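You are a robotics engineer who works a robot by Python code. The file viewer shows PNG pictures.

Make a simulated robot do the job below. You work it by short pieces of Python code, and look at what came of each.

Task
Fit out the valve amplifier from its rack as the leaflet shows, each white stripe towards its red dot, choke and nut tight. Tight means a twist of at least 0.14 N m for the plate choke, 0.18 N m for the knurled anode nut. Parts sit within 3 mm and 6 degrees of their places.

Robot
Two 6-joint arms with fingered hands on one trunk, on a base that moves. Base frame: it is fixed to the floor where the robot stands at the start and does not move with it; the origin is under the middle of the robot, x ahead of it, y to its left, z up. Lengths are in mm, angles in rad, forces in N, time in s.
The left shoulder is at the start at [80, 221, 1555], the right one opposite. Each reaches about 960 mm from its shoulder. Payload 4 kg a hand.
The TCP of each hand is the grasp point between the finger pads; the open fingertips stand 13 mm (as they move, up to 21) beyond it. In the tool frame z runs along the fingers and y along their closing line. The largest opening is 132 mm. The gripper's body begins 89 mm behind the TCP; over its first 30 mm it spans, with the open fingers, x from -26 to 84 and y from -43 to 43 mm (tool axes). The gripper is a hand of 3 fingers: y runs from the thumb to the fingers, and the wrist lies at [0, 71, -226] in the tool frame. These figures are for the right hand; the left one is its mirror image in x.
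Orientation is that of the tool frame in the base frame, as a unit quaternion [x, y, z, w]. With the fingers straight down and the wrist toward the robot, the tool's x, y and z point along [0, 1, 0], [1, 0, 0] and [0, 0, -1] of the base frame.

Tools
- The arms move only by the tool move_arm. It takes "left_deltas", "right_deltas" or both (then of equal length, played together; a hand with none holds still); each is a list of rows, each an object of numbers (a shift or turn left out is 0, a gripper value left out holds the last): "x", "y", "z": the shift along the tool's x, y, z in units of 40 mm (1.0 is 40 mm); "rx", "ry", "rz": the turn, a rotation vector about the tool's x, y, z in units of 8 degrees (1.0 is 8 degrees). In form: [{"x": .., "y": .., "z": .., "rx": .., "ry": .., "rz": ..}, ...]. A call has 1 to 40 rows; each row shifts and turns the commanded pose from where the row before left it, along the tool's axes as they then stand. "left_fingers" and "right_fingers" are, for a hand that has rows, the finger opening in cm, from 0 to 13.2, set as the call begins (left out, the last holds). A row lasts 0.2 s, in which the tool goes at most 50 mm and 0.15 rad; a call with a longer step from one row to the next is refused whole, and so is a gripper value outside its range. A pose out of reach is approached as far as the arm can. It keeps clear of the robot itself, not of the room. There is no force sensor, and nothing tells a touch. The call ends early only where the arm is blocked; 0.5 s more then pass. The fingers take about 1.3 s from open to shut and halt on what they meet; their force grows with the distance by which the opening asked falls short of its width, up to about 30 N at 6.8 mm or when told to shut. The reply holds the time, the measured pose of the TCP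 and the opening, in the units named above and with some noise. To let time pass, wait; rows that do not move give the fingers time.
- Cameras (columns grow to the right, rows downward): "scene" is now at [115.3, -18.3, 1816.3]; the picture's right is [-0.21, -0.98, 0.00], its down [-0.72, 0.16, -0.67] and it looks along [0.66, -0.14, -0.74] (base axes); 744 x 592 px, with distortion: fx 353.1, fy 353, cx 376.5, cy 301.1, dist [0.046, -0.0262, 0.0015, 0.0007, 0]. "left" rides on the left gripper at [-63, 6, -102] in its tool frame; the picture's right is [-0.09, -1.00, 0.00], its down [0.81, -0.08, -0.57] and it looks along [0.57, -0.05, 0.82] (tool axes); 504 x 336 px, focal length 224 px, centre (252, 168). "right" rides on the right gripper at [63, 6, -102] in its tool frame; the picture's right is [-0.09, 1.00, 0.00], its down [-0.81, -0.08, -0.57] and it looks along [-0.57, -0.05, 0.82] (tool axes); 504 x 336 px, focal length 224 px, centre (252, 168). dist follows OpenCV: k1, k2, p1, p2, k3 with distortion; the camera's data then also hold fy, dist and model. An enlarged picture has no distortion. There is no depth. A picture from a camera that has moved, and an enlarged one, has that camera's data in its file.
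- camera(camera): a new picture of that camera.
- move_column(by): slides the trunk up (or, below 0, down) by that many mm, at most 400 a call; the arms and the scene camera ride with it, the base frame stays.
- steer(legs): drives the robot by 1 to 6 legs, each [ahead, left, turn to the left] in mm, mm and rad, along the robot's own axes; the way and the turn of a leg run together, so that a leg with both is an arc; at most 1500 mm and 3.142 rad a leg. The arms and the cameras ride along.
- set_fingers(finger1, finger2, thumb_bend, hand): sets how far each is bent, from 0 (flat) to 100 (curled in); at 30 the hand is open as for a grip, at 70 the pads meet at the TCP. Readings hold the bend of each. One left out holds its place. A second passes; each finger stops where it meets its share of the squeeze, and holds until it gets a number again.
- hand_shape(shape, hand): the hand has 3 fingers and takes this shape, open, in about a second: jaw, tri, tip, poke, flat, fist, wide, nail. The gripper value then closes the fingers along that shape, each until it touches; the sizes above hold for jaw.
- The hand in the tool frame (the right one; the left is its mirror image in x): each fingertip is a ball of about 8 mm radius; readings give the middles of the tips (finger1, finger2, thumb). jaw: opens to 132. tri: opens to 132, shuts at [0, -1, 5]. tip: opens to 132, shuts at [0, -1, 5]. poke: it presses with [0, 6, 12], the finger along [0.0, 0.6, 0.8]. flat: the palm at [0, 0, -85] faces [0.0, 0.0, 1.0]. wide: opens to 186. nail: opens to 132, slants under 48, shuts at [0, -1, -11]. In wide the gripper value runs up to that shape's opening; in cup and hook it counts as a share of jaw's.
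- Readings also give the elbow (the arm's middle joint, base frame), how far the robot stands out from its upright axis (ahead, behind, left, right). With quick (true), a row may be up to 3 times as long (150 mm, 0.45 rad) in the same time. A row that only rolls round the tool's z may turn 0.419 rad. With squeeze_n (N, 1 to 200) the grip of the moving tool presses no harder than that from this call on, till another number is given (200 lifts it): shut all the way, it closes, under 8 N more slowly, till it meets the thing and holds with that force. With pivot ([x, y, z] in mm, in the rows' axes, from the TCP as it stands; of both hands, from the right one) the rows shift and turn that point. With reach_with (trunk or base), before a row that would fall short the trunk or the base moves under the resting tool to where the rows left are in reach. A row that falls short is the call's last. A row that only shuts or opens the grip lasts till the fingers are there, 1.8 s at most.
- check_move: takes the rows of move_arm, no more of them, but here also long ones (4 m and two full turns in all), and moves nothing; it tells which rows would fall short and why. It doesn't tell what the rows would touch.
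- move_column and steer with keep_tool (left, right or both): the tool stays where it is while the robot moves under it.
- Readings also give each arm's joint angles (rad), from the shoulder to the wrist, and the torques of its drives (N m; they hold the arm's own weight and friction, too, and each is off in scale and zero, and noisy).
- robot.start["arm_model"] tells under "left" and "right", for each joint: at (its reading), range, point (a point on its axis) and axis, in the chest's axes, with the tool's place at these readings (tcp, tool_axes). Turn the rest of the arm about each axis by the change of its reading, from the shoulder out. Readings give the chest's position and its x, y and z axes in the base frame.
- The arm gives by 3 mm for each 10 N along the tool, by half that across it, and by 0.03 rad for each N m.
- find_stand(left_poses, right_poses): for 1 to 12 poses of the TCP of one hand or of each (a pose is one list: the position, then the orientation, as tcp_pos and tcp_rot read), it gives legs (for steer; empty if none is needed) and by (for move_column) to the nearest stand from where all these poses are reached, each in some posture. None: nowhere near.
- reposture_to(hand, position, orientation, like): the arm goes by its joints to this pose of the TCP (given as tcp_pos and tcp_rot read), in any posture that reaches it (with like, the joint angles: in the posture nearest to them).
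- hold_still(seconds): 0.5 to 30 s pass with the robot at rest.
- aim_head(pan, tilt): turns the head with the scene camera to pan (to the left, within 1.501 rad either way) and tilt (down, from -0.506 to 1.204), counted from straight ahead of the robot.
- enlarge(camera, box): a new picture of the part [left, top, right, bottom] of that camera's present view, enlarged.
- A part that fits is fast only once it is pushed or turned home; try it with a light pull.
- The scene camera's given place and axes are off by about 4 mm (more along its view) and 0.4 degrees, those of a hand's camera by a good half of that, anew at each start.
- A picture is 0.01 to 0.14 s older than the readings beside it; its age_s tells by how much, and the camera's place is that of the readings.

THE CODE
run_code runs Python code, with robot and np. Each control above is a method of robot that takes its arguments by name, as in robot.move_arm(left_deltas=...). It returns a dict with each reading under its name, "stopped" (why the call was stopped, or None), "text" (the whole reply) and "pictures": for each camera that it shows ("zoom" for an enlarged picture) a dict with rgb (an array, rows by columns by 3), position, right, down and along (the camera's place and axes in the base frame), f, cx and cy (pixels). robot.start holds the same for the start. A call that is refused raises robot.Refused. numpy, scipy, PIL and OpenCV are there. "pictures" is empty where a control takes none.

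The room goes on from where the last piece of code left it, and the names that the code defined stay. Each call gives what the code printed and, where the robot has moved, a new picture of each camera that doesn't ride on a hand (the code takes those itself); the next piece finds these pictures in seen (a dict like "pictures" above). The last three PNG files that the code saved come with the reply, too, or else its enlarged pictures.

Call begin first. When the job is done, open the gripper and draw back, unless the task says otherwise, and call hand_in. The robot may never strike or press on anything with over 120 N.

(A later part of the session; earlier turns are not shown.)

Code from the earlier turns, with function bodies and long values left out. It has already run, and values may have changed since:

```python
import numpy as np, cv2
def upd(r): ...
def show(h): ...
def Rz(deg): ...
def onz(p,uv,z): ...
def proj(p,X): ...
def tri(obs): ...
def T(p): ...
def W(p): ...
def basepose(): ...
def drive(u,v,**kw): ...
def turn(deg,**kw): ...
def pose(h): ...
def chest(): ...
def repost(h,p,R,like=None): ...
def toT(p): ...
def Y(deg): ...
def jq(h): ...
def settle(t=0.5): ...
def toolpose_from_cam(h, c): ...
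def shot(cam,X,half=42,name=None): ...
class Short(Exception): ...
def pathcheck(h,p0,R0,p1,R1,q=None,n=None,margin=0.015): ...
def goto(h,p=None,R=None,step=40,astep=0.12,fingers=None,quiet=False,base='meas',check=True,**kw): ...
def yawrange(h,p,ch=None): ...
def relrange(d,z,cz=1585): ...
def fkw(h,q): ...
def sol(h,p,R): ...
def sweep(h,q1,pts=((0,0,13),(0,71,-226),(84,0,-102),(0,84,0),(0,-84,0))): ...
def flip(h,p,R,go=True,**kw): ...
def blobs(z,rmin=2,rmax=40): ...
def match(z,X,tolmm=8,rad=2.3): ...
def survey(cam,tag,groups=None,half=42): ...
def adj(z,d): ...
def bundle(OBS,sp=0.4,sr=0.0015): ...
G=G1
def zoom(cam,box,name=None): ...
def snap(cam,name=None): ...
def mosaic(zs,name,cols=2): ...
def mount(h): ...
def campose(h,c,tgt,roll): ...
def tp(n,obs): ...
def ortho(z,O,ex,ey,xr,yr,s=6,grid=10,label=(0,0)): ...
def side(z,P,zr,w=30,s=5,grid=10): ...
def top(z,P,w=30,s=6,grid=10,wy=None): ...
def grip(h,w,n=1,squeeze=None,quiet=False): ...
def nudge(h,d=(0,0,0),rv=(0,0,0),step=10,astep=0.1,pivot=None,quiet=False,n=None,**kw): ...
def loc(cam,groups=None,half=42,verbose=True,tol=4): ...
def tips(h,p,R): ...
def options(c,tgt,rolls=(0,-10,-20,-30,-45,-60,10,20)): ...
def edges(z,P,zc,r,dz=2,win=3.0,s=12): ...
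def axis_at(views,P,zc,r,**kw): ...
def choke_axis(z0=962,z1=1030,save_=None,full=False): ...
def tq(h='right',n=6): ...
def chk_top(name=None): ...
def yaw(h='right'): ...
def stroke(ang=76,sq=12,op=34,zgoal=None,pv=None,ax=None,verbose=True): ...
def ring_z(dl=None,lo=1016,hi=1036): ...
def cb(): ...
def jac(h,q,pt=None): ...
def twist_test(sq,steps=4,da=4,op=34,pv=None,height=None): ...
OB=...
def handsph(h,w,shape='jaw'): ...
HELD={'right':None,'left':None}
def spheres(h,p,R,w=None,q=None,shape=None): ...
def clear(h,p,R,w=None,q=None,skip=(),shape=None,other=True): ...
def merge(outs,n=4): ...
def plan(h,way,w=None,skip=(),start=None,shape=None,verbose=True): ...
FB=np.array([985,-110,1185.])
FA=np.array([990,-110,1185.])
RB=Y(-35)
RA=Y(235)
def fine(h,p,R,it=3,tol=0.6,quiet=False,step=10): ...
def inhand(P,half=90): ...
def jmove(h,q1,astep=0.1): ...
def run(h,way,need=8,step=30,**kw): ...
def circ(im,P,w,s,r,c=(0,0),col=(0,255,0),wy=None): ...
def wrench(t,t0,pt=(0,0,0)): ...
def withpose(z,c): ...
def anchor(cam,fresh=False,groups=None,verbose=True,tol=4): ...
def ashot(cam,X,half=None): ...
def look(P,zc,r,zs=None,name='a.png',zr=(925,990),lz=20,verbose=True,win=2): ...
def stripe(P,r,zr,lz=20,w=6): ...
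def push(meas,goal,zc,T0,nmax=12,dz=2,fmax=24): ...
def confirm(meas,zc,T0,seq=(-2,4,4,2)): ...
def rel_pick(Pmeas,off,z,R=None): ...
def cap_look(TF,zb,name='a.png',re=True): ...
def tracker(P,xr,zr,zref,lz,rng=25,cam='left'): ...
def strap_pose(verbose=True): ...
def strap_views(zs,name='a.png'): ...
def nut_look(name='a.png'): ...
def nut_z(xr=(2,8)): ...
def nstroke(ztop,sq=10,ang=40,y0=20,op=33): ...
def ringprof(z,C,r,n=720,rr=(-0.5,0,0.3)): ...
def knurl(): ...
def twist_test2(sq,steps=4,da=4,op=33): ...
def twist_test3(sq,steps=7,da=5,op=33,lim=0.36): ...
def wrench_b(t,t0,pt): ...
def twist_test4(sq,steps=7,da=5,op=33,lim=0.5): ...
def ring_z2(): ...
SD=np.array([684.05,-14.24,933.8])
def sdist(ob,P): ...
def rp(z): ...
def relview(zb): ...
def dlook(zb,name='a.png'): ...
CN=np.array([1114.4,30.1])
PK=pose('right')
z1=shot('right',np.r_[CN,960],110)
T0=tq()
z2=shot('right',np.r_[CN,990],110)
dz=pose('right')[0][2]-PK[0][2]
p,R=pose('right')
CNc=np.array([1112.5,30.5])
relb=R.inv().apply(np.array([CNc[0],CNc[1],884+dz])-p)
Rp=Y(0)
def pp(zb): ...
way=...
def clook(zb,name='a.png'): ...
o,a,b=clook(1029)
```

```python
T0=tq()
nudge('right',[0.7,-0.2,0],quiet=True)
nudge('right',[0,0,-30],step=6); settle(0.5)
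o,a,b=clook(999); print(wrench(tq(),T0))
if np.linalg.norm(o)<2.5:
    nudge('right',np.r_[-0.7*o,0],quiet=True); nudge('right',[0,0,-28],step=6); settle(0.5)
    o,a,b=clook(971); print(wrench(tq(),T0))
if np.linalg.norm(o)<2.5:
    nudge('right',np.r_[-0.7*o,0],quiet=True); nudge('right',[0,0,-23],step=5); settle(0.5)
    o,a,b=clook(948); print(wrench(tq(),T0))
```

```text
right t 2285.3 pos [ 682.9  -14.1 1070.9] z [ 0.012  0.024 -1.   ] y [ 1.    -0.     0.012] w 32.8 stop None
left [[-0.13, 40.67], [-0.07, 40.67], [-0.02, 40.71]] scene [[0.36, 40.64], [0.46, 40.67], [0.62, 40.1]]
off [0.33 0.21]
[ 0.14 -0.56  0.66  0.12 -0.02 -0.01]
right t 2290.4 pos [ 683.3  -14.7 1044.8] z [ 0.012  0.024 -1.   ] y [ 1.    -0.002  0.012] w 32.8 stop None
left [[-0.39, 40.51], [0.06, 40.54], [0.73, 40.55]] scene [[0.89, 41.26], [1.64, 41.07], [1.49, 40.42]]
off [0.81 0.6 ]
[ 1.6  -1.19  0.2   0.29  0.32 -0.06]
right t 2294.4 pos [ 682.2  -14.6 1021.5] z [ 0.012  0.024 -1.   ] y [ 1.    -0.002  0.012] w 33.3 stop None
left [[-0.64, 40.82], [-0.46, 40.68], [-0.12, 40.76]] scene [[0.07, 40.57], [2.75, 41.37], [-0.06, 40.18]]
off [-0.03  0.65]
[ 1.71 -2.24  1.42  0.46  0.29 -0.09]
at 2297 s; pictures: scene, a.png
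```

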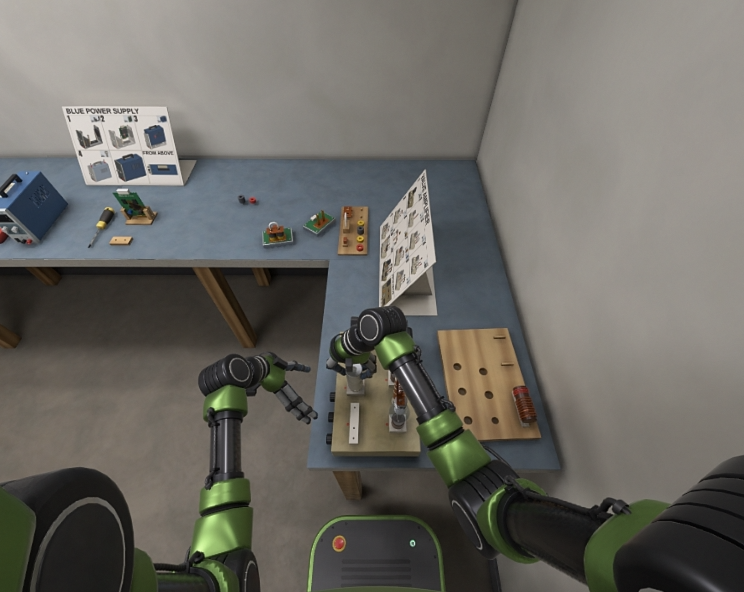

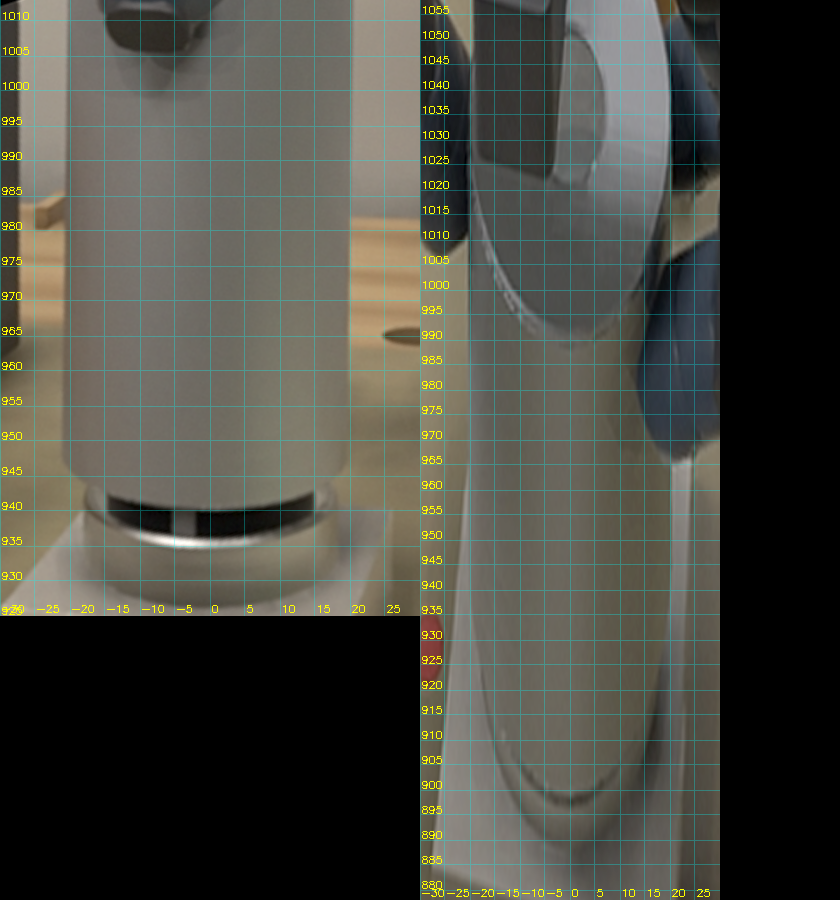

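```python
nudge('right',[0,-0.6,-2],[-0.4,0,0],pivot=relb,quiet=True); settle(0.5); show('right')
o,a,b=clook(946,name=None) if False else clook(946)
T0=tq()
ims=[]
zc=946
for i in range(6):
    nudge('right',np.r_[-0.5*o*(i==0),-1.5],quiet=True); settle(0.5); zc-=1.5
    wr=wrench(tq(),T0); a=ashot('left',SD+[0,0,8],42); print(zc,wr,pose('right')[0].round(1),np.round(edges(a,SD,955,20.35,win=2)[:2],2))
    ims.append(side(a,SD,(922,952),26,7,5))
    if wr[2]<-6: break
mosaic(ims,'a.png')
```

```text
right t 2297.8 pos [ 682.1  -13.8 1020. ] z [ 0.013  0.013 -1.   ] y [ 1.    -0.002  0.013] w 33.3 stop None
left [[0.27, 40.83], [0.27, 40.68], [0.35, 40.71]] scene [[0.19, 40.66], [-0.3, 40.49], [0.12, 40.33]]
off [ 0.23 -0.23]
944.5 [-0.12  0.55 -0.71 -0.09  0.01  0.03] [ 680.5  -14.  1018.8] [-0.06 40.98]
943.0 [-0.42  0.53 -0.44 -0.1  -0.08  0.01] [ 682.7  -14.5 1016.4] [-0.06 40.89]
941.5 [-0.67  0.53 -1.22 -0.06 -0.08  0.04] [ 681.6  -14.3 1015.5] [-0.28 40.92]
940.0 [ 0.04  0.18 -0.19  0.01  0.    0.01] [ 682.2  -14.8 1013.9] [-0.24 40.85]
938.5 [-0.01  0.19 -0.08 -0.04  0.01  0.01] [ 681.8  -12.9 1011.7] [-0.33 40.9 ]
937.0 [ 0.81  0.24 -0.22 -0.02  0.22  0.04] [ 682.2  -14.  1010.1] [-0.3  40.83]
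at 2317 s; pictures: scene, a.png
```

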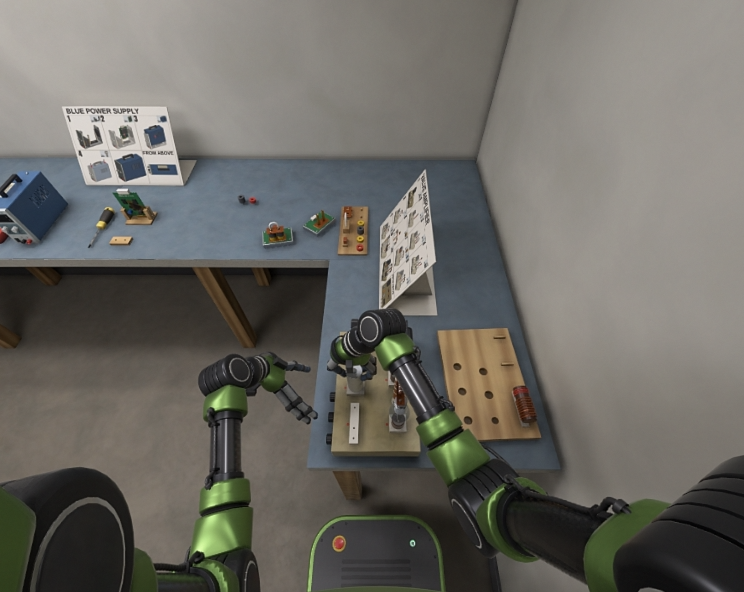

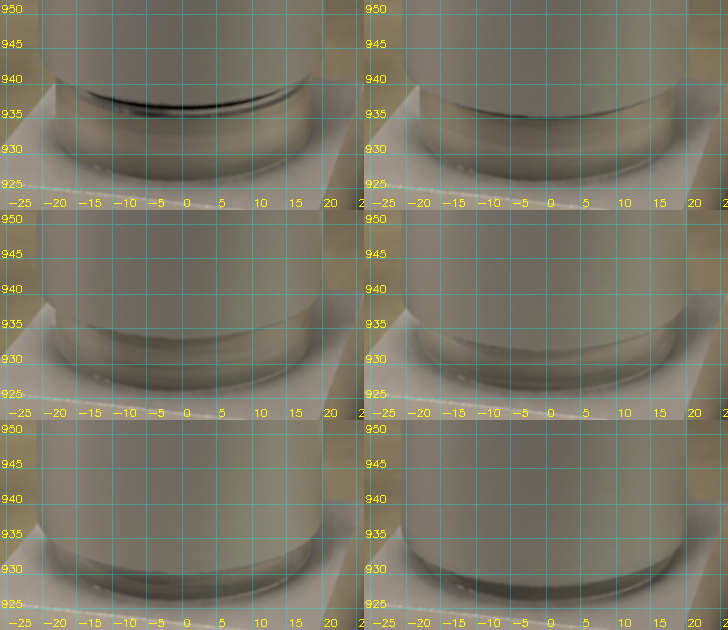

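```python
ims=[]
for i in range(9):
    nudge('right',[0,0,-1.5],quiet=True); settle(0.5); zc-=1.5
    wr=wrench(tq(),T0); a=ashot('left',SD+[0,0,8],42); print(zc,wr,pose('right')[0].round(1),np.round(edges(a,SD,955,20.35,win=2)[:2],2))
    ims.append(side(a,SD,(918,945),26,7,5))
    if wr[2]<-15: break
mosaic(ims,'a.png')
```

```text
935.5 [ 0.16 -0.06 -0.66  0.08  0.04  0.03] [ 682.   -12.8 1009. ] [-0.28 40.8 ]
934.0 [ 0.74  0.   -0.23  0.12  0.1  -0.04] [ 682.2  -13.3 1008. ] [-0.17 40.78]
932.5 [ 0.03  1.87 -4.59 -0.1   0.01  0.04] [ 681.6  -13.2 1007.1] [-0.09 40.88]
931.0 [-0.54  3.13 -6.91 -0.31 -0.04  0.08] [ 681.4  -13.3 1006.9] [-0.15 40.87]
929.5 [-0.78  3.67 -9.35 -0.34  0.01  0.15] [ 681.3  -13.2 1006.8] [-0.27 40.88]
928.0 [ -1.29   4.56 -11.47  -0.38  -0.     0.18] [ 681.9  -14.3 1007.1] [-0.28 40.89]
926.5 [ -1.36   4.09 -14.98  -0.22   0.11   0.12] [ 681.7  -14.3 1006.7] [-0.63 40.86]
925.0 [ -2.5    5.54 -17.52  -0.55  -0.04   0.19] [ 682.1  -13.8 1005.6] [-0.84 40.91]
at 2339 s; pictures: scene, a.png
```

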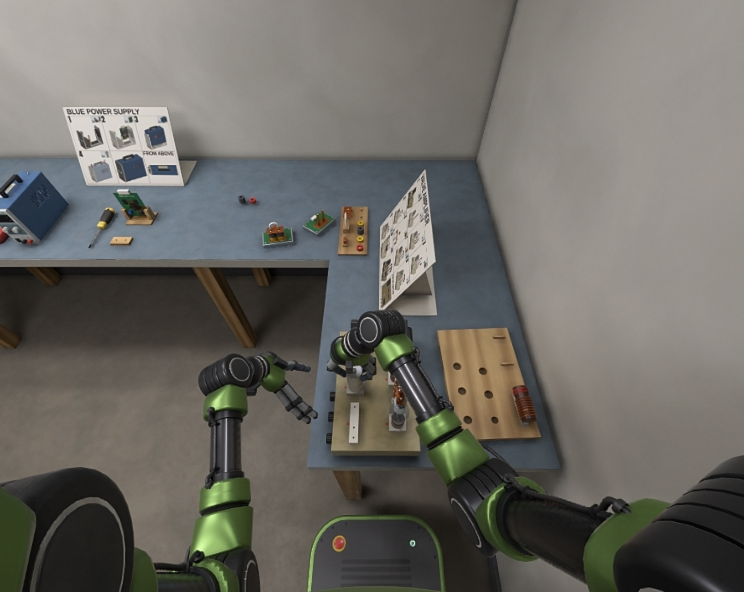

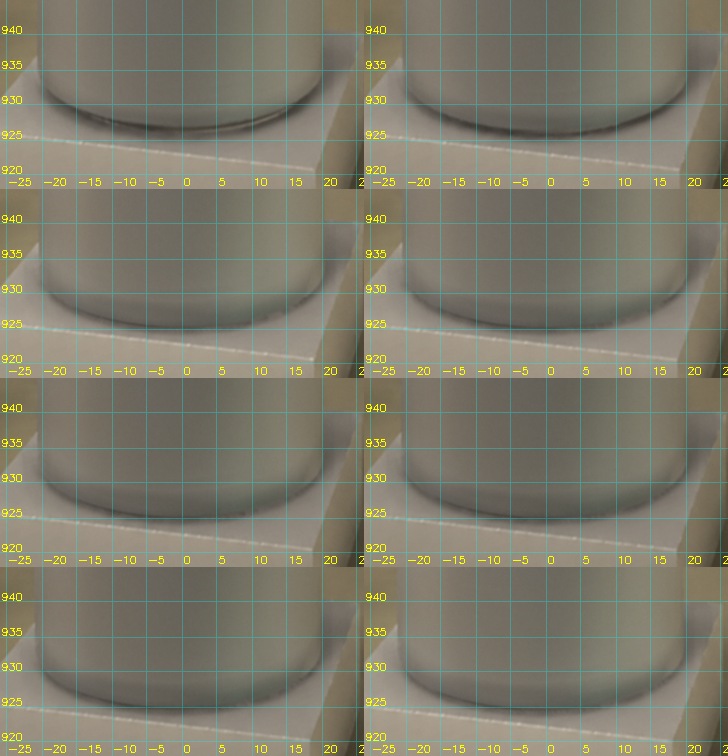

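```python
ims=[]
for d in (4,4,2,1.5,-2,-2,-1.5):
    nudge('right',[0,0,d],quiet=True,step=2); settle(0.5); zc+=d
    wr=wrench(tq(),T0); a=ashot('left',SD+[0,0,8],42); print(zc,wr,pose('right')[0].round(1),np.round(edges(a,SD,955,20.35,win=2)[:2],2))
    ims.append(side(a,SD,(918,945),26,7,5))
mosaic(ims,'a.png')
```

```text
929.0 [ -1.19   3.49 -10.17  -0.14   0.01   0.12] [ 682.1  -13.9 1006.2] [-0.24 40.92]
933.0 [-0.09  2.11 -4.02 -0.19  0.02  0.1 ] [ 681.   -13.9 1008. ] [-0.02 40.86]
935.0 [ 1.62 -0.2   2.68  0.24  0.15 -0.07] [ 681.1  -14.  1008.5] [ 0.18 40.85]
936.5 [ 1.23 -0.05  5.41  0.26  0.19 -0.03] [ 682.7  -13.6 1006.7] [ 0.27 40.86]
934.5 [ 0.77  1.03  0.34 -0.04  0.03 -0.  ] [ 682.8  -13.7 1006.3] [ 0.13 40.82]
932.5 [ 0.74  0.76 -3.33  0.1   0.05 -0.01] [ 682.8  -13.9 1007.1] [-0.04 40.85]
931.0 [-0.2   1.87 -6.05 -0.06 -0.03  0.05] [ 682.8  -13.8 1006.9] [-0.18 40.89]
at 2358 s; pictures: scene, a.png
```

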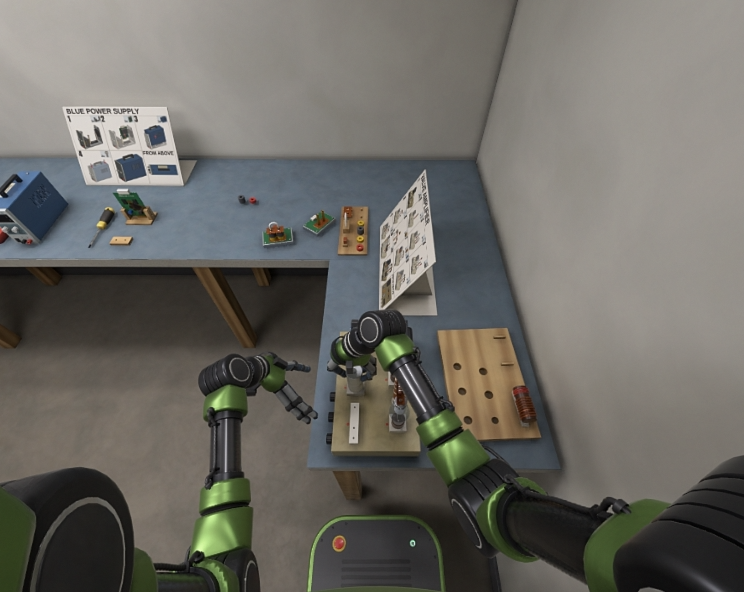

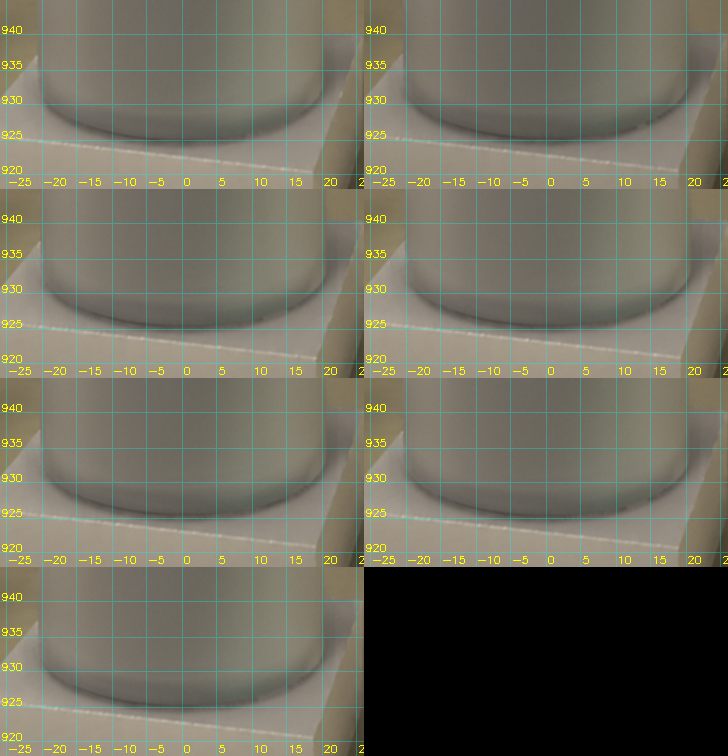

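```python
nudge('right',[0,0,2],quiet=True); settle(0.5)
grip('right',52,n=5); settle(0.5); HELD['right']=None
OB['drv']=('cyl',SD[:2].copy(),21,934,1025)
nudge('right',[0,0,60],step=10); settle(0.5)
anchor('left'); a=ashot('left',SD+[0,0,45],80)
print(np.round([edges(a,SD,z,20.35,win=2)[:2] for z in (945,980,1015)],2))
SK=G['coil'].mean(0); print(G['coil'])
b=ashot('scene',np.array([684,-111,934.]),62)
mosaic([side(a,SD,(920,1035),30,6,5),top(b,np.array([680,-111,933.8]),35,5,10,wy=70)],'a.png')
```

```text
w 52.3 bend [54.0, 54.0, 54.0] tips [[12.3, 33.8, 5.2], [-11.7, 33.7, 4.8], [-0.3, -35.1, 4.7]] None
right t 2363.4 pos [ 680.8  -14.8 1065.1] z [ 0.013  0.013 -1.   ] y [ 1.    -0.003  0.013] w 52.3 stop None
left holes {'coil': 3} err [0.15 0.24] d [ 0.033  -0.0128  0.0048  0.      0.     -0.    ]
[[ 0.15 40.75]
 [ 0.08 40.73]
 [ 0.07 40.75]]
[[ 683.95114687  -73.24061163  933.60234508]
 [ 683.91787948 -125.19738713  933.60234508]
 [ 683.88642916 -149.17345929  933.60234508]]
at 2364 s; pictures: scene, a.png
```

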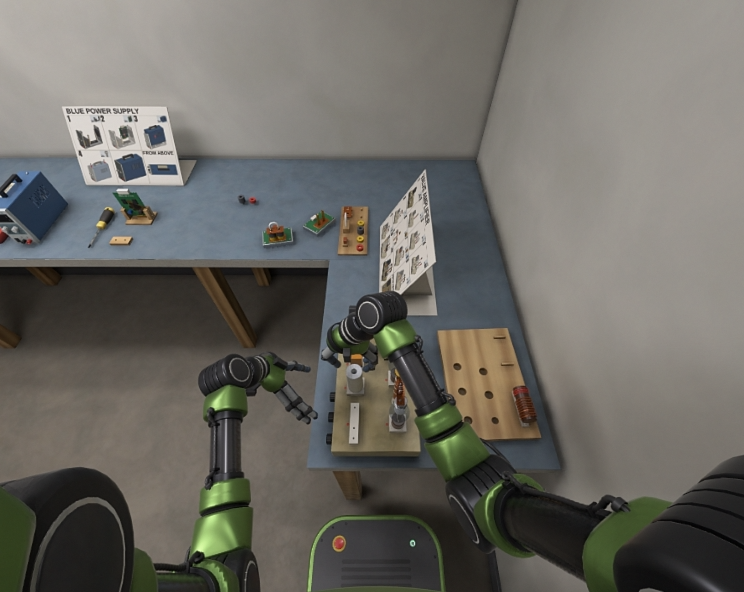

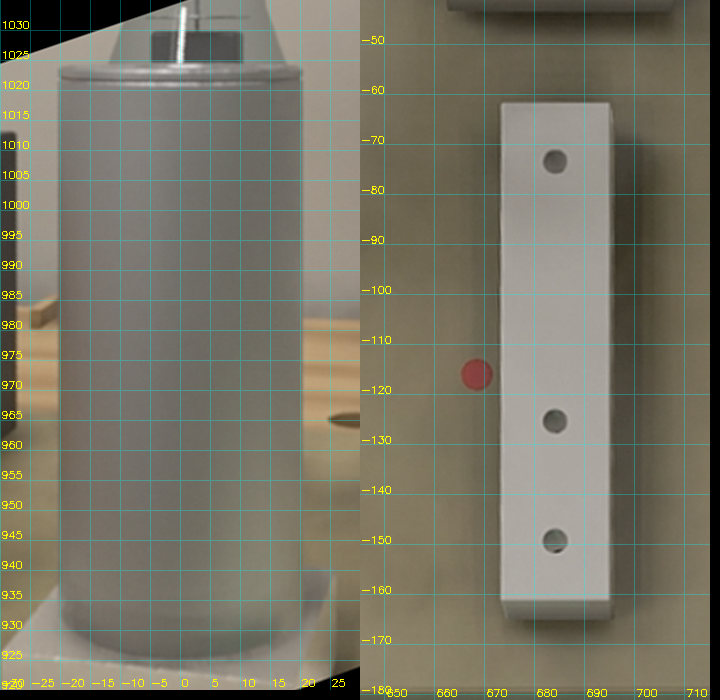

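```python
CO=np.array([1124.3,-57.5])
P=np.r_[CO,928.5]; q=sol('right',P,Y(183)); print(q.round(2),merge([clear('right',P,Y(183),54,q,skip=('coil',))]))
P=np.array([684,-111.2,978.]); q=sol('right',P,Y(0)); print(q.round(2),merge([clear('right',P,Y(0),54,q)]))
grip('right',54,n=2,squeeze=22)
way=[([684,-10,1130],Y(0)),([700,90,1160],Y(0)),([900,100,1160],Y(-10)),(FB,RB),('j',FA,RA),([1100,-50,1060],Y(183)),([1124.3,-45,1000],Y(183),15)]
run('right',way); settle(0.8)
z1=shot('right',np.r_[CO,920],130)
mosaic([top(z1,np.r_[CO,924],35,6,5,wy=65),top(z1,np.r_[CO,892],35,6,5,wy=65)],'a.png')
c=snap('right','b.png')
```

```text
[ 0.27 -0.04  0.    1.56 -0.68 -1.33 -1.78] [('wall', 'thumb', 14), ('coilbase', 'finger', 20), ('rack', 'finger', 30), ('table', 'finger', 64)]
[-0.6  -0.05  0.    1.72  0.59 -1.28  2.11] [('other', 'thumb/finger', 13), ('vN', 'finger', 15), ('socks', 'finger', 32), ('resN', 'wrist', 40)]
w 53.8 bend [54.0, 54.0, 53.0] tips [[12.3, 33.8, 5.2], [-11.7, 33.7, 4.8], [-1.0, -35.5, 4.4]] None
  [ 684.  -10. 1130.] [-0.47  0.25  0.    1.8   0.61 -1.67  2.23] [('nutF', 'finger', 37), ('capF', 'finger', 37), ('vF', 'finger', 38), ('resF', 'finger', 39)]
  [ 700.   90. 1160.] [-0.36  0.49  0.    1.52  0.65 -1.7   2.12] [('resF', 'finger', 55), ('nutF', 'finger', 59), ('capF', 'finger', 62), ('strap', 'finger', 62)]
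  [ 900.  100. 1160.] [ 0.02  0.4   0.    1.67  0.72 -1.86  2.02] [('strap', 'finger', 79), ('capF', 'finger', 79), ('capFp', 'finger', 80), ('resF', 'finger', 86)]
  [ 985. -110. 1185.] [ 0.31 -0.11  0.    2.42  0.72 -1.96  2.28] [('wall', 'wrist', 99), ('strap', 'thumb', 108), ('capF', 'thumb', 109), ('resF', 'thumb', 111)]
  [ 990. -110. 1185.] [-0.04 -0.2   0.    2.5  -0.4  -1.71 -2.67] [('wall', 'wrist', 99), ('nutF', 'finger', 125), ('resN', 'finger', 128), ('chokestud', 'finger', 135)]
  [1100.  -50. 1060.] [ 0.2  -0.03  0.    1.93 -0.68 -1.68 -1.97] [('wall', 'thumb', 38), ('coil', 'thumb', 101), ('coilbase', 'thumb', 142), ('rack', 'finger', 162)]
  [1124.  -45. 1000.] [ 0.26 -0.02  0.    1.75 -0.66 -1.5  -1.91] [('wall', 'thumb', 14), ('coil', 'finger', 47), ('coilbase', 'finger', 84), ('rack', 'finger', 102)]
right t 2386.3 pos [1124.8  -46.  1000. ] z [ 0.002 -0.001 -1.   ] y [-0.998 -0.057 -0.002] w 53.6 stop None
at 2387 s; pictures: scene, a.png, b.png
```

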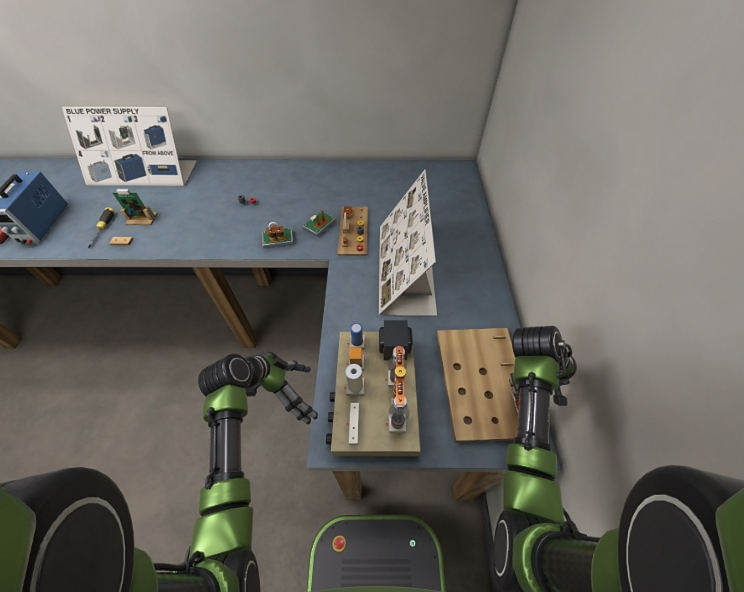

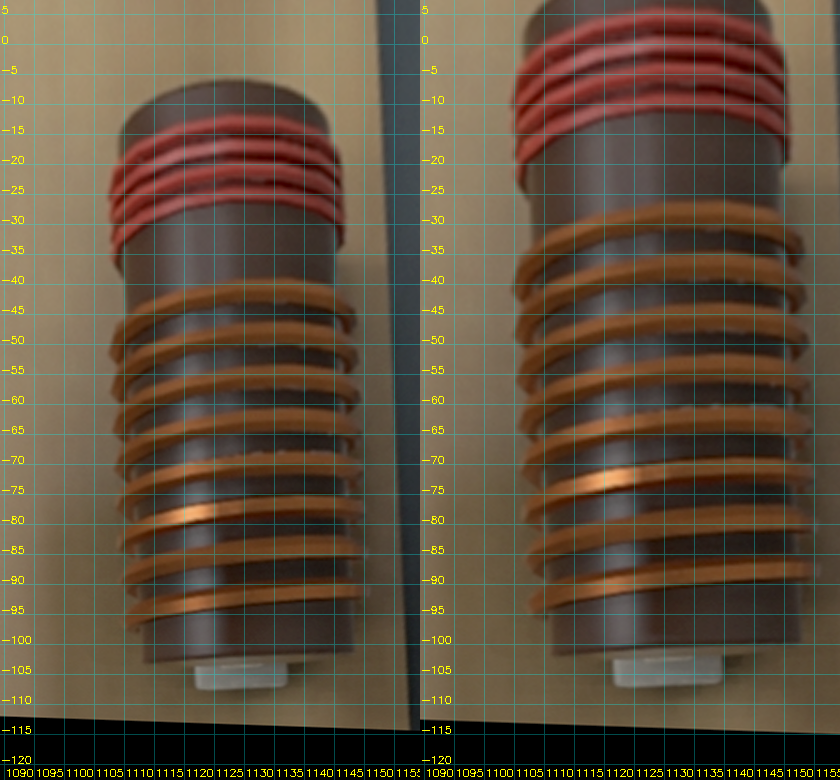

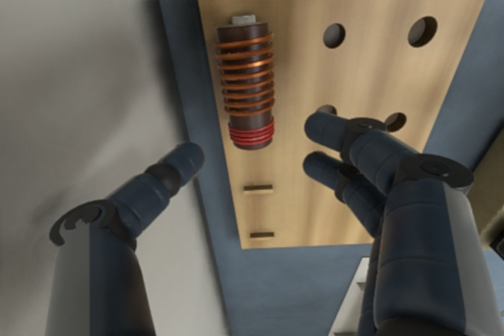

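```python
c1=snap('right'); zA=z1
zw=shot('right',np.array([1208,-60,850.]),120)
goto('right',[1070,-45,1000],Y(183),quiet=True); settle(0.6)
zB=shot('right',np.r_[1128,-58,915],130)
zw2=shot('right',np.array([1208,-60,850.]),120)
CO=np.array([1128.8,-58.])
mosaic([top(zB,np.r_[CO,924],35,5,5,wy=65),ortho(zB,[1128.8-9,-58,0],[-np.sin(np.radians(2.6)),np.cos(np.radians(2.6)),0],[0,0,1],(-60,60),(870,930),5,5),top(zw,np.array([1200,-60,850.]),35,4,10),top(zw2,np.array([1200,-60,850.]),35,4,10)],'a.png')
c=snap('right','b.png')
```

```text
at 2389 s; pictures: scene, a.png, b.png
```

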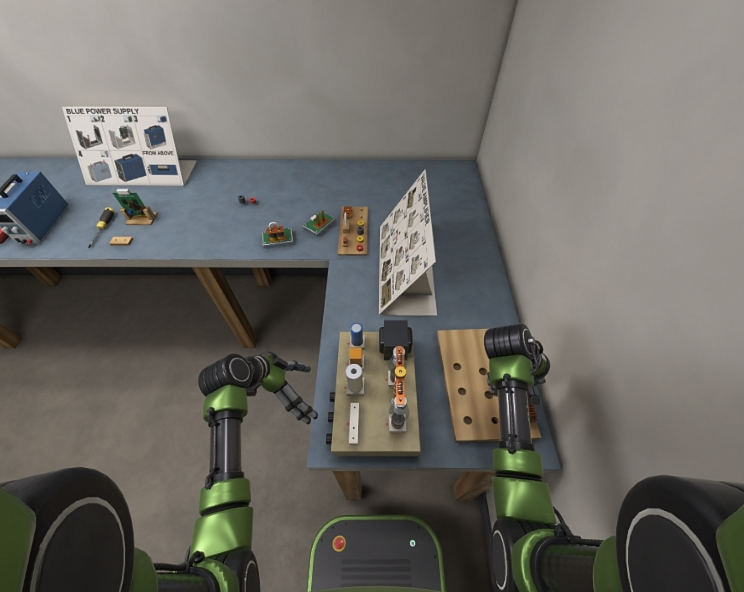

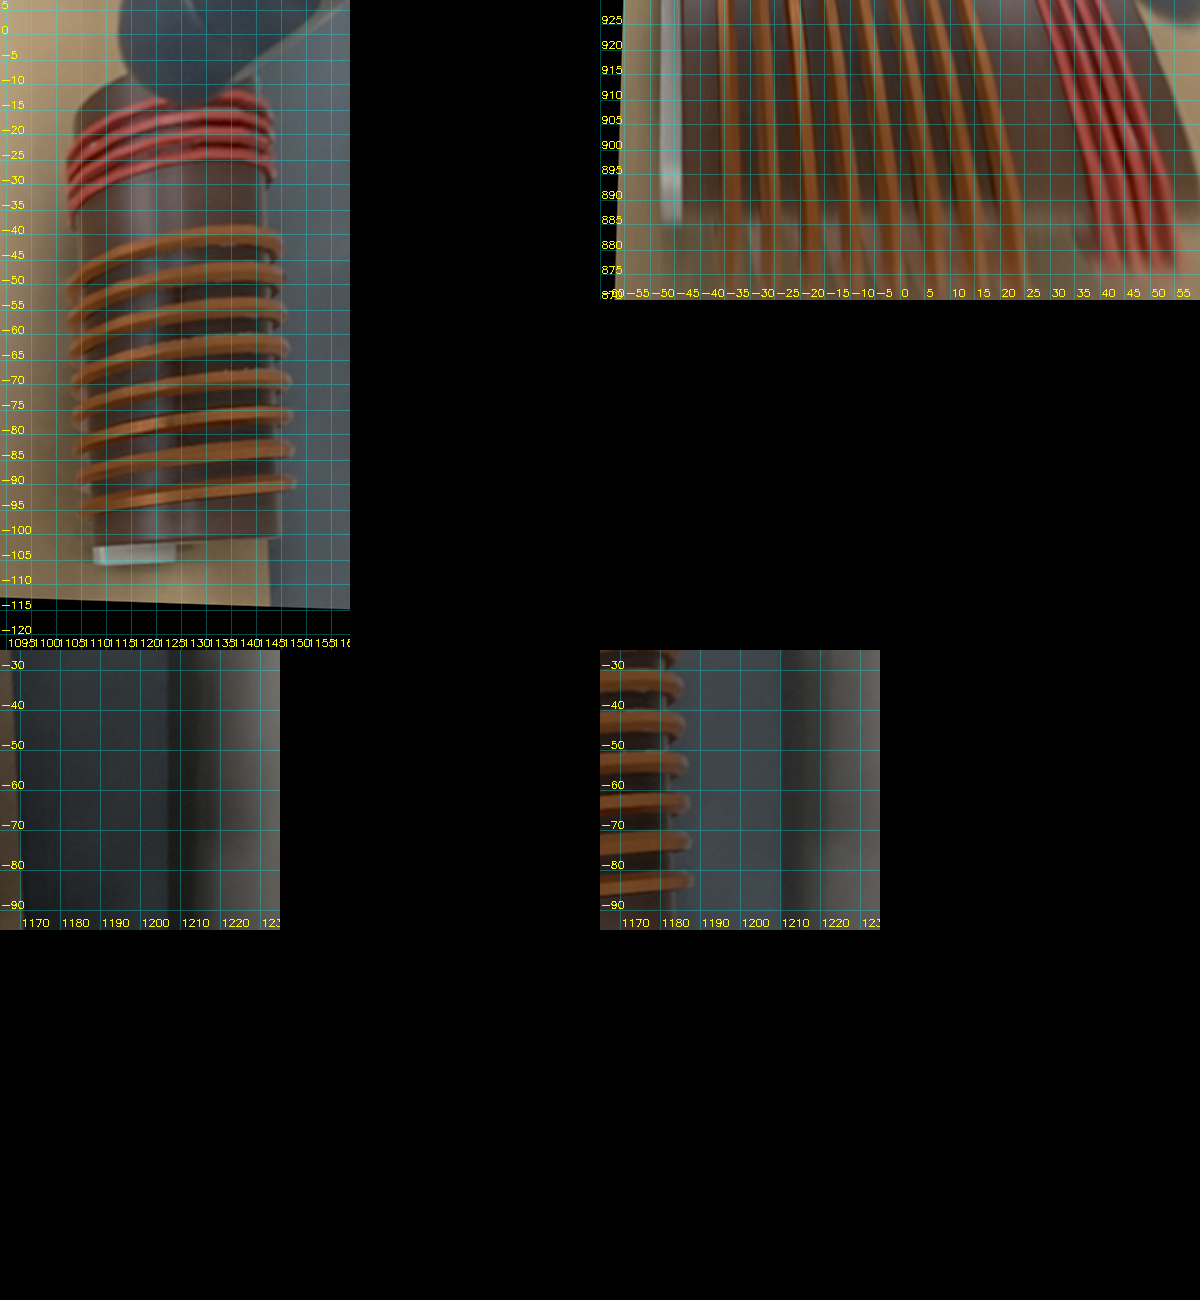

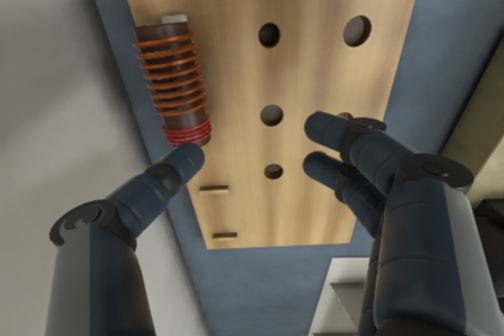

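```python
OB['coil']=('cylv',[1128.8,924],21.5,-104,-11)
grip('right',51,n=3,squeeze=24)
Rc=Y(182.6)
print(plan('right',[(np.r_[CO,1000],Rc),(np.r_[CO,928.5],Rc)],skip=('coil',)))
goto('right',np.r_[CO-[2,0],995],Rc,step=15,quiet=True); settle(0.5)
fine('right',np.r_[CO-[0.5,0],962],Rc,step=8)
z1=shot('right',np.r_[CO,920],165)
mosaic([top(z1,np.r_[CO,924],40,6,5,wy=60)],'a.png')
c=snap('right','b.png')
```

```text
w 50.9 bend [55.0, 55.0, 54.0] tips [[12.8, 33.9, 4.9], [-12.1, 33.5, 6.2], [0.1, -33.6, 3.3]] None
  [1129.  -58. 1000.] [ 0.28 -0.05  0.    1.78 -0.66 -1.49 -1.92] [('wall', 'thumb', 10), ('coilbase', 'thumb', 81), ('rack', 'finger', 101), ('table', 'finger', 134)]
  [1129.  -58.  928.] [ 0.28 -0.04  0.    1.56 -0.68 -1.33 -1.79] [('wall', 'thumb', 10), ('coilbase', 'finger', 16), ('rack', 'finger', 30), ('table', 'finger', 64)]
10
right t 2394.8 pos [1126.3  -58.1  963.1] z [ 0.008 -0.006 -1.   ] y [-0.999 -0.041 -0.008] w 51.6 stop None
at 2395 s; pictures: scene, a.png, b.png
```

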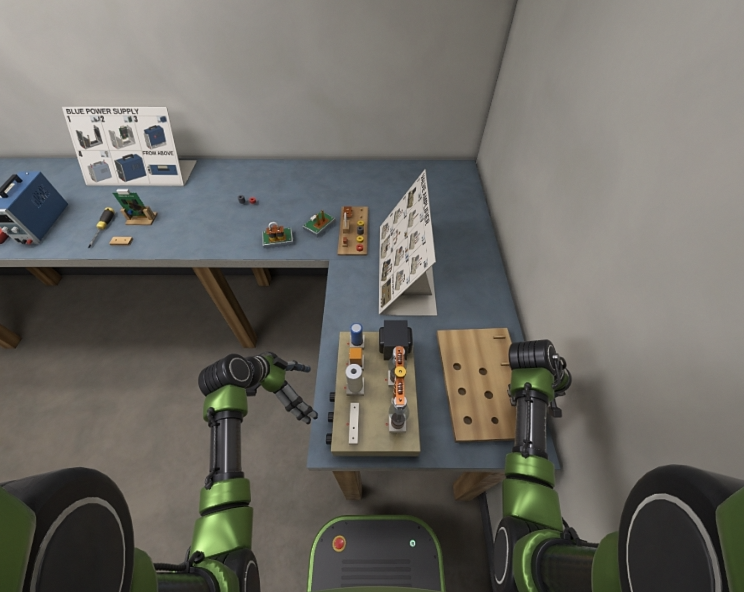

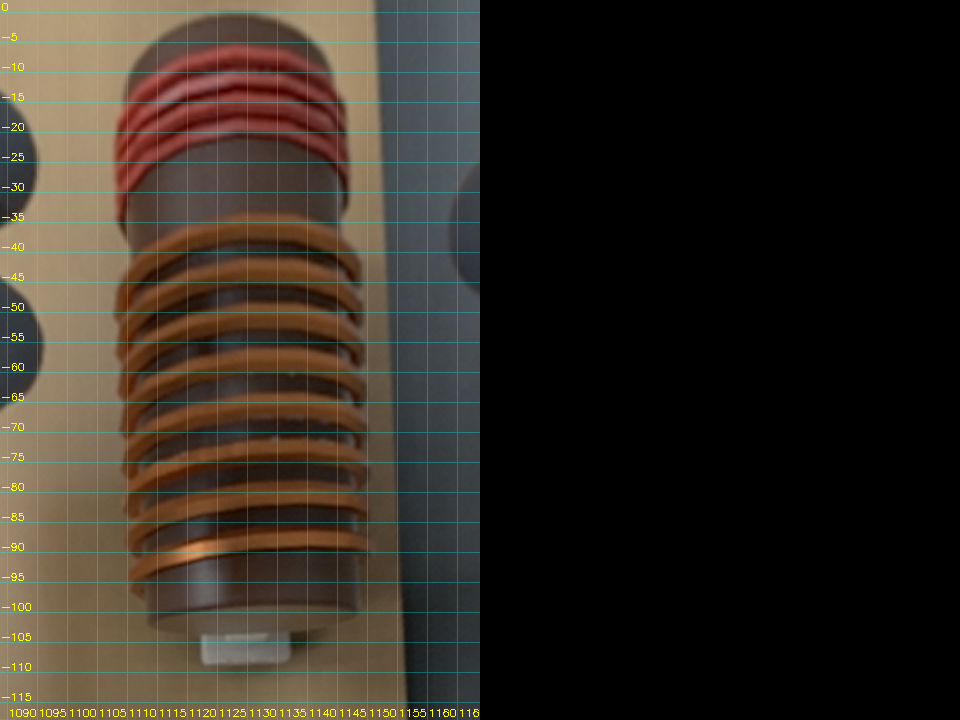

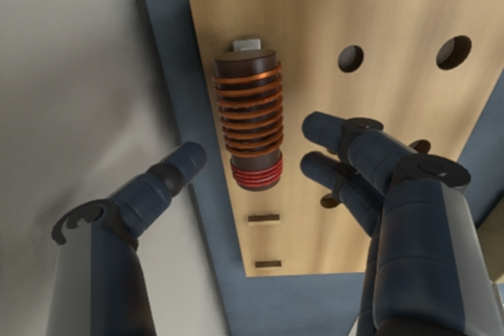

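```python
CO=np.array([1129.1,-58.])
T0=tq()
nudge('right',[2.2,0,0],quiet=True); settle(0.5); show('right')
nudge('right',[0,0,-18],step=5); settle(0.5)
p,R=pose('right'); e=CO-p[:2]; print(e)
nudge('right',np.r_[0.7*e,0],quiet=True); settle(0.5); show('right')
p,R=pose('right')
nudge('right',[0,0,929-p[2]],step=4); settle(0.5); print(wrench(tq(),T0))
z1=shot('right',np.r_[CO,920],200)
mosaic([top(z1,np.r_[CO,924],40,6,5,wy=60)],'a.png')
c=snap('right','b.png')
```

```text
right t 2397.7 pos [1129.5  -58.6  962. ] z [ 0.008 -0.006 -1.   ] y [-0.999 -0.041 -0.008] w 51.6 stop None
right t 2398.9 pos [1130.9  -58.1  945.4] z [ 0.008 -0.006 -1.   ] y [-0.999 -0.041 -0.008] w 51.6 stop None
[-1.70103433  0.20979941]
right t 2400.6 pos [1129.5  -58.7  944.3] z [ 0.008 -0.006 -1.   ] y [-0.999 -0.041 -0.008] w 51.6 stop None
right t 2401.8 pos [1129.9  -58.1  929. ] z [ 0.008 -0.006 -1.   ] y [-0.999 -0.041 -0.008] w 51.6 stop None
[ 0.09  1.28 -0.57 -0.31  0.03 -0.15]
at 2404 s; pictures: scene, a.png, b.png
```

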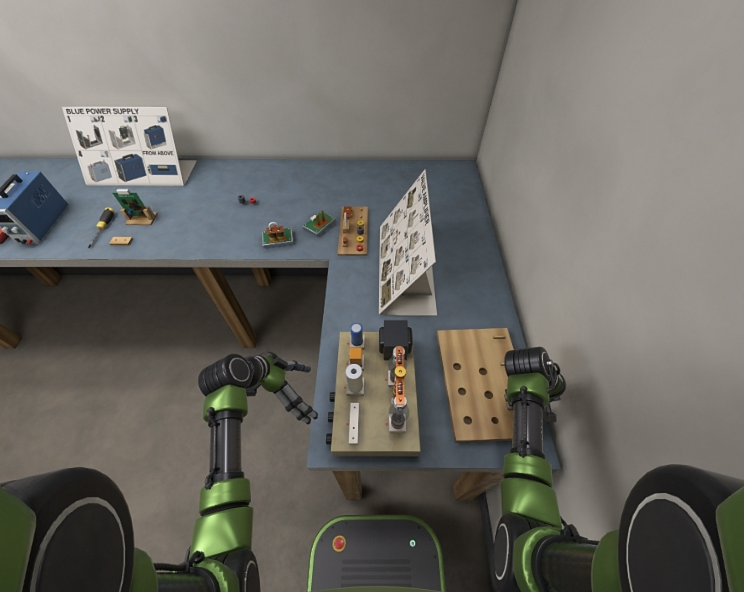

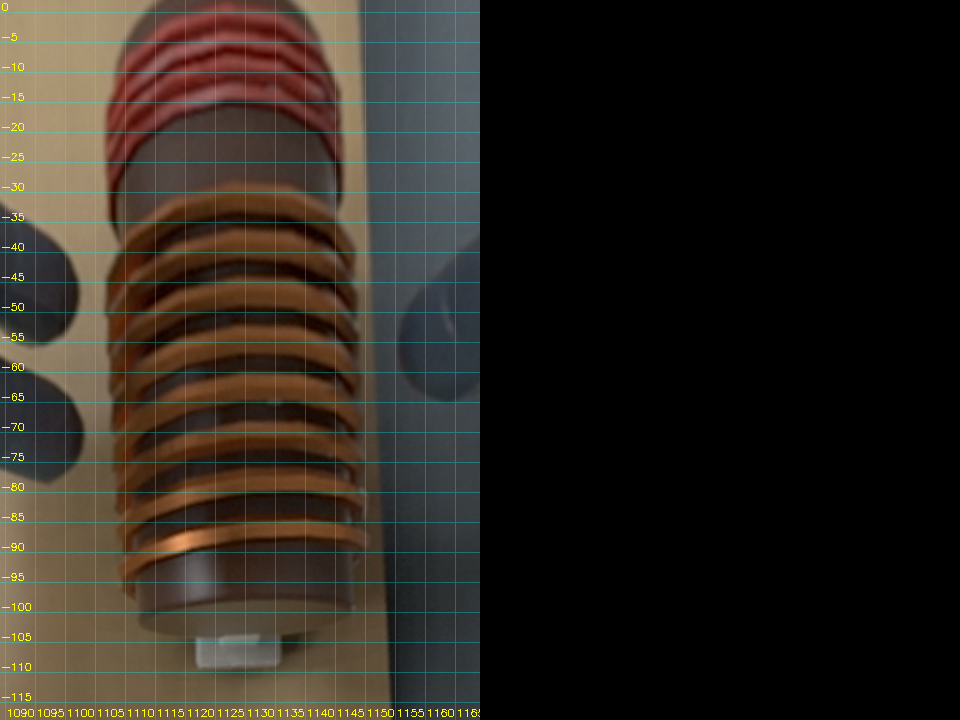

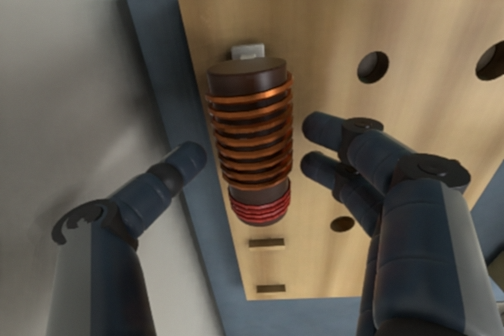

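```python
nudge('right',[-0.9,0,-0.5],quiet=True); settle(0.5); show('right')
grip('right',0,n=8,squeeze=22); settle(0.5); show('right')
PK=pose('right')
z1=shot('right',np.r_[CO,920],200)
T0=tq()
nudge('right',[0,0,6],step=3); settle(0.5); print(wrench(tq(),T0))
nudge('right',[0,0,24],step=4); settle(0.6); show('right'); print(wrench(tq(),T0))
z2=shot('right',np.r_[CO,950],200)
dz=pose('right')[0][2]-PK[0][2]
mosaic([top(z1,np.r_[CO,924],40,6,5,wy=60),top(z2,np.r_[CO,924+dz],40,6,5,wy=60)],'a.png')
c=snap('right','b.png')
```

```text
right t 2405.0 pos [1128.8  -58.8  928.5] z [ 0.008 -0.006 -1.   ] y [-0.999 -0.041 -0.008] w 51.6 stop None
w 38.0 bend [60.0, 60.0, 58.0] tips [[12.1, 25.5, 5.1], [-11.9, 25.9, 5.2], [-0.1, -27.6, 3.5]] None
right t 2408.0 pos [1128.9  -58.8  928.2] z [ 0.008 -0.006 -1.   ] y [-0.999 -0.041 -0.008] w 38.0 stop None
right t 2410.8 pos [1128.9  -59.6  934. ] z [ 0.008 -0.006 -1.   ] y [-0.999 -0.041 -0.008] w 38.0 stop None
[-0.81 -0.16 -0.17  0.01 -0.24 -0.03]
right t 2414.7 pos [1129.5  -57.5  958.9] z [ 0.008 -0.006 -1.   ] y [-0.999 -0.041 -0.008] w 38.0 stop None
right t 2415.3 pos [1129.5  -57.5  959. ] z [ 0.008 -0.006 -1.   ] y [-0.999 -0.041 -0.008] w 38.0 stop None
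[-0.15 -0.41  0.01  0.11 -0.05  0.04]
at 2417 s; pictures: scene, a.png, b.png
```

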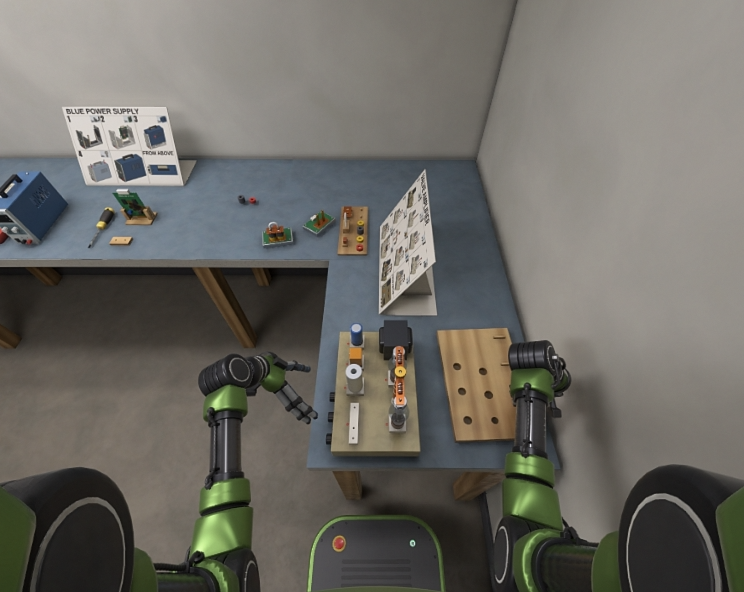

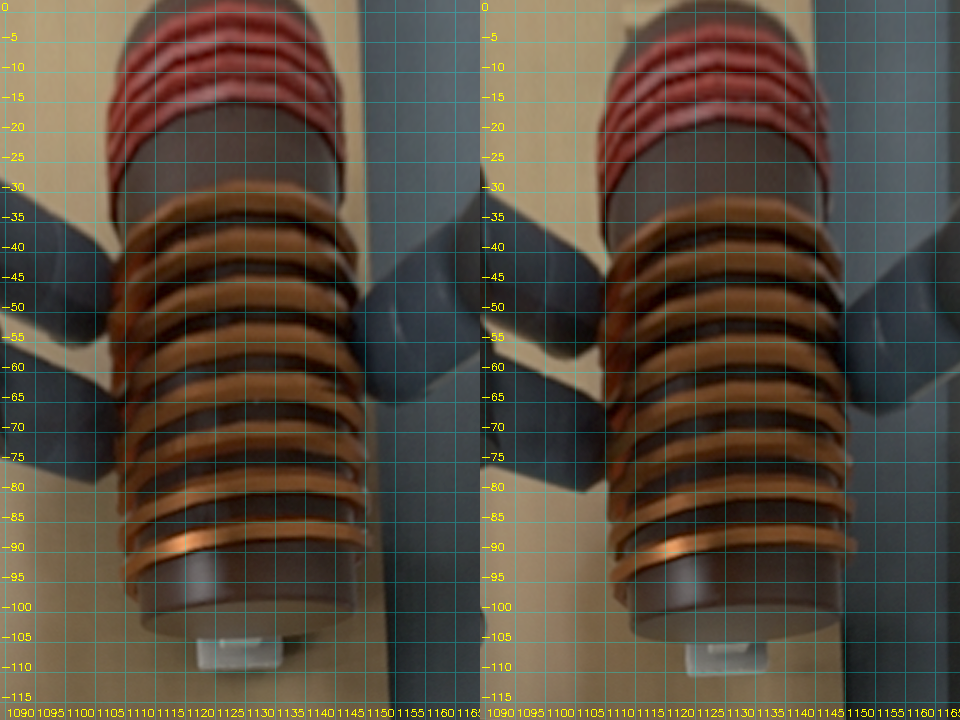

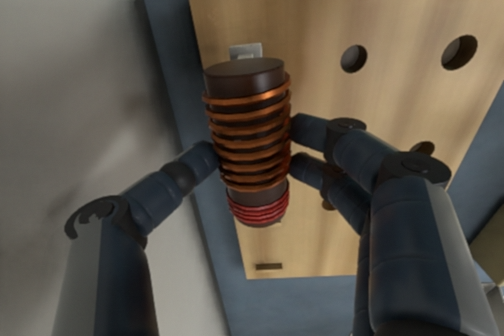

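```python
p,R=pose('right')
OB.pop('coil',None); OB.pop('coilbase',None)
Cc=np.array([1128.9,-57.5,884+dz]); ax=Rz(2.6).apply([0,1,0])
HELD['right']=[np.r_[R.inv().apply(Cc+ax*s+[0,0,h]-p),r] for s in (-40,-20,0,20,40) for h,r in ((40,23),(8,13),(-10,8))]
relb=R.inv().apply(Cc-p); print(relb)
Rp=Rz(-182.6)*R
SK=np.array([683.92,-111.2,933.6])
def pp(zb): return np.r_[SK[:2],zb]-Rp.apply(relb)
run('right',[([1110,-58,1000],R,10),([1080,-60,1060],R,20)])
for cam,tg in [((455,-140,1015),(684,-111,950)),((450,-160,1025),(684,-111,950)),((450,-120,1030),(684,-111,955)),((450,-170,1010),(684,-115,955))]:
    for roll in (-20,-35):
        P=campose('left',np.array(cam,float),np.array(tg,float),roll)
        print(cam,roll,P[0].round(), plan('left',[(P[0],P[1])]))
        nm,PP,rr=spheres('left',P[0],P[1]); n2,P2,r2=spheres('right',pp(934),Rp,54)
        print('gap',(np.linalg.norm(PP[:,None]-P2[None],axis=2)-rr[:,None]-r2[None]).min())
```

```text
[-0.26326678  0.96048826 44.19318867]
  [1110.  -58. 1000.] [ 0.22 -0.06  0.    1.79 -0.68 -1.54 -1.87] [('wall', 'thumb', 20), ('rack', 'held', 26), ('table', 'held', 59), ('bar2', 'held', 82)]
  [1080.  -60. 1060.] [ 0.14 -0.05  0.    1.96 -0.7  -1.72 -1.92] [('wall', 'thumb', 39), ('rack', 'held', 66), ('table', 'held', 99), ('bar2', 'held', 101)]
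right t 2419.9 pos [1079.2  -60.3 1059. ] z [ 0.009 -0.005 -1.   ] y [-0.999 -0.041 -0.009] w 38.3 stop None
  unreachable at 0.33 to [ 568. -128.  976.] [ 0.24 -0.18  0.    1.77  0.55 -1.14 -2.99]
(455, -140, 1015) -20 [ 568. -128.  976.] -1000000000.0
gap 73.25112432047952
  [ 568. -129.  977.] [ 0.32 -0.22  0.    1.77  0.54 -1.34 -2.91] [('knobs', 'thumb', 52), ('chassis', 'thumb', 65), ('table', 'thumb', 78), ('socks', 'finger', 91)]
(455, -140, 1015) -35 [ 568. -129.  977.] 52
gap 61.39872298760348
  unreachable at 0.57 to [ 560. -139.  983.] [ 0.28 -0.25  0.    1.83  0.56 -1.14 -3.  ]
(450, -160, 1025) -20 [ 560. -139.  983.] -1000000000.0
gap 80.67460653854678
  [ 561. -140.  984.] [ 0.35 -0.28  0.    1.85  0.5  -1.33 -2.85] [('knobs', 'thumb', 67), ('chassis', 'thumb', 75), ('table', 'thumb', 87), ('socks', 'finger', 91)]
(450, -160, 1025) -35 [ 561. -140.  984.] 67
gap 69.81033438718944
  unreachable at 0.4 to [ 562. -118.  987.] [ 0.24 -0.17  0.    1.77  0.55 -1.16 -3.  ]
(450, -120, 1030) -20 [ 562. -118.  987.] -1000000000.0
gap 68.57316346762634
  [ 562. -119.  988.] [ 0.29 -0.17  0.    1.77  0.51 -1.41 -2.94] [('knobs', 'thumb', 60), ('chassis', 'thumb', 70), ('table', 'thumb', 89), ('socks', 'finger', 94)]
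(450, -120, 1030) -35 [ 562. -119.  988.] 60
gap 58.283594480034736
  unreachable at 0.43 to [ 563. -145.  977.] [ 0.27 -0.22  0.    1.8   0.57 -1.13 -3.  ]
(450, -170, 1010) -20 [ 563. -145.  977.] -1000000000.0
gap 81.23119341919903
  [ 563. -147.  978.] [ 0.41 -0.3   0.    1.81  0.59 -1.32 -2.91] [('knobs', 'thumb', 60), ('chassis', 'thumb', 74), ('table', 'thumb', 80), ('socks', 'finger', 91)]
(450, -170, 1010) -35 [ 563. -147.  978.] 60
gap 75.92595380067897
at 2420 s; pictures: scene
```

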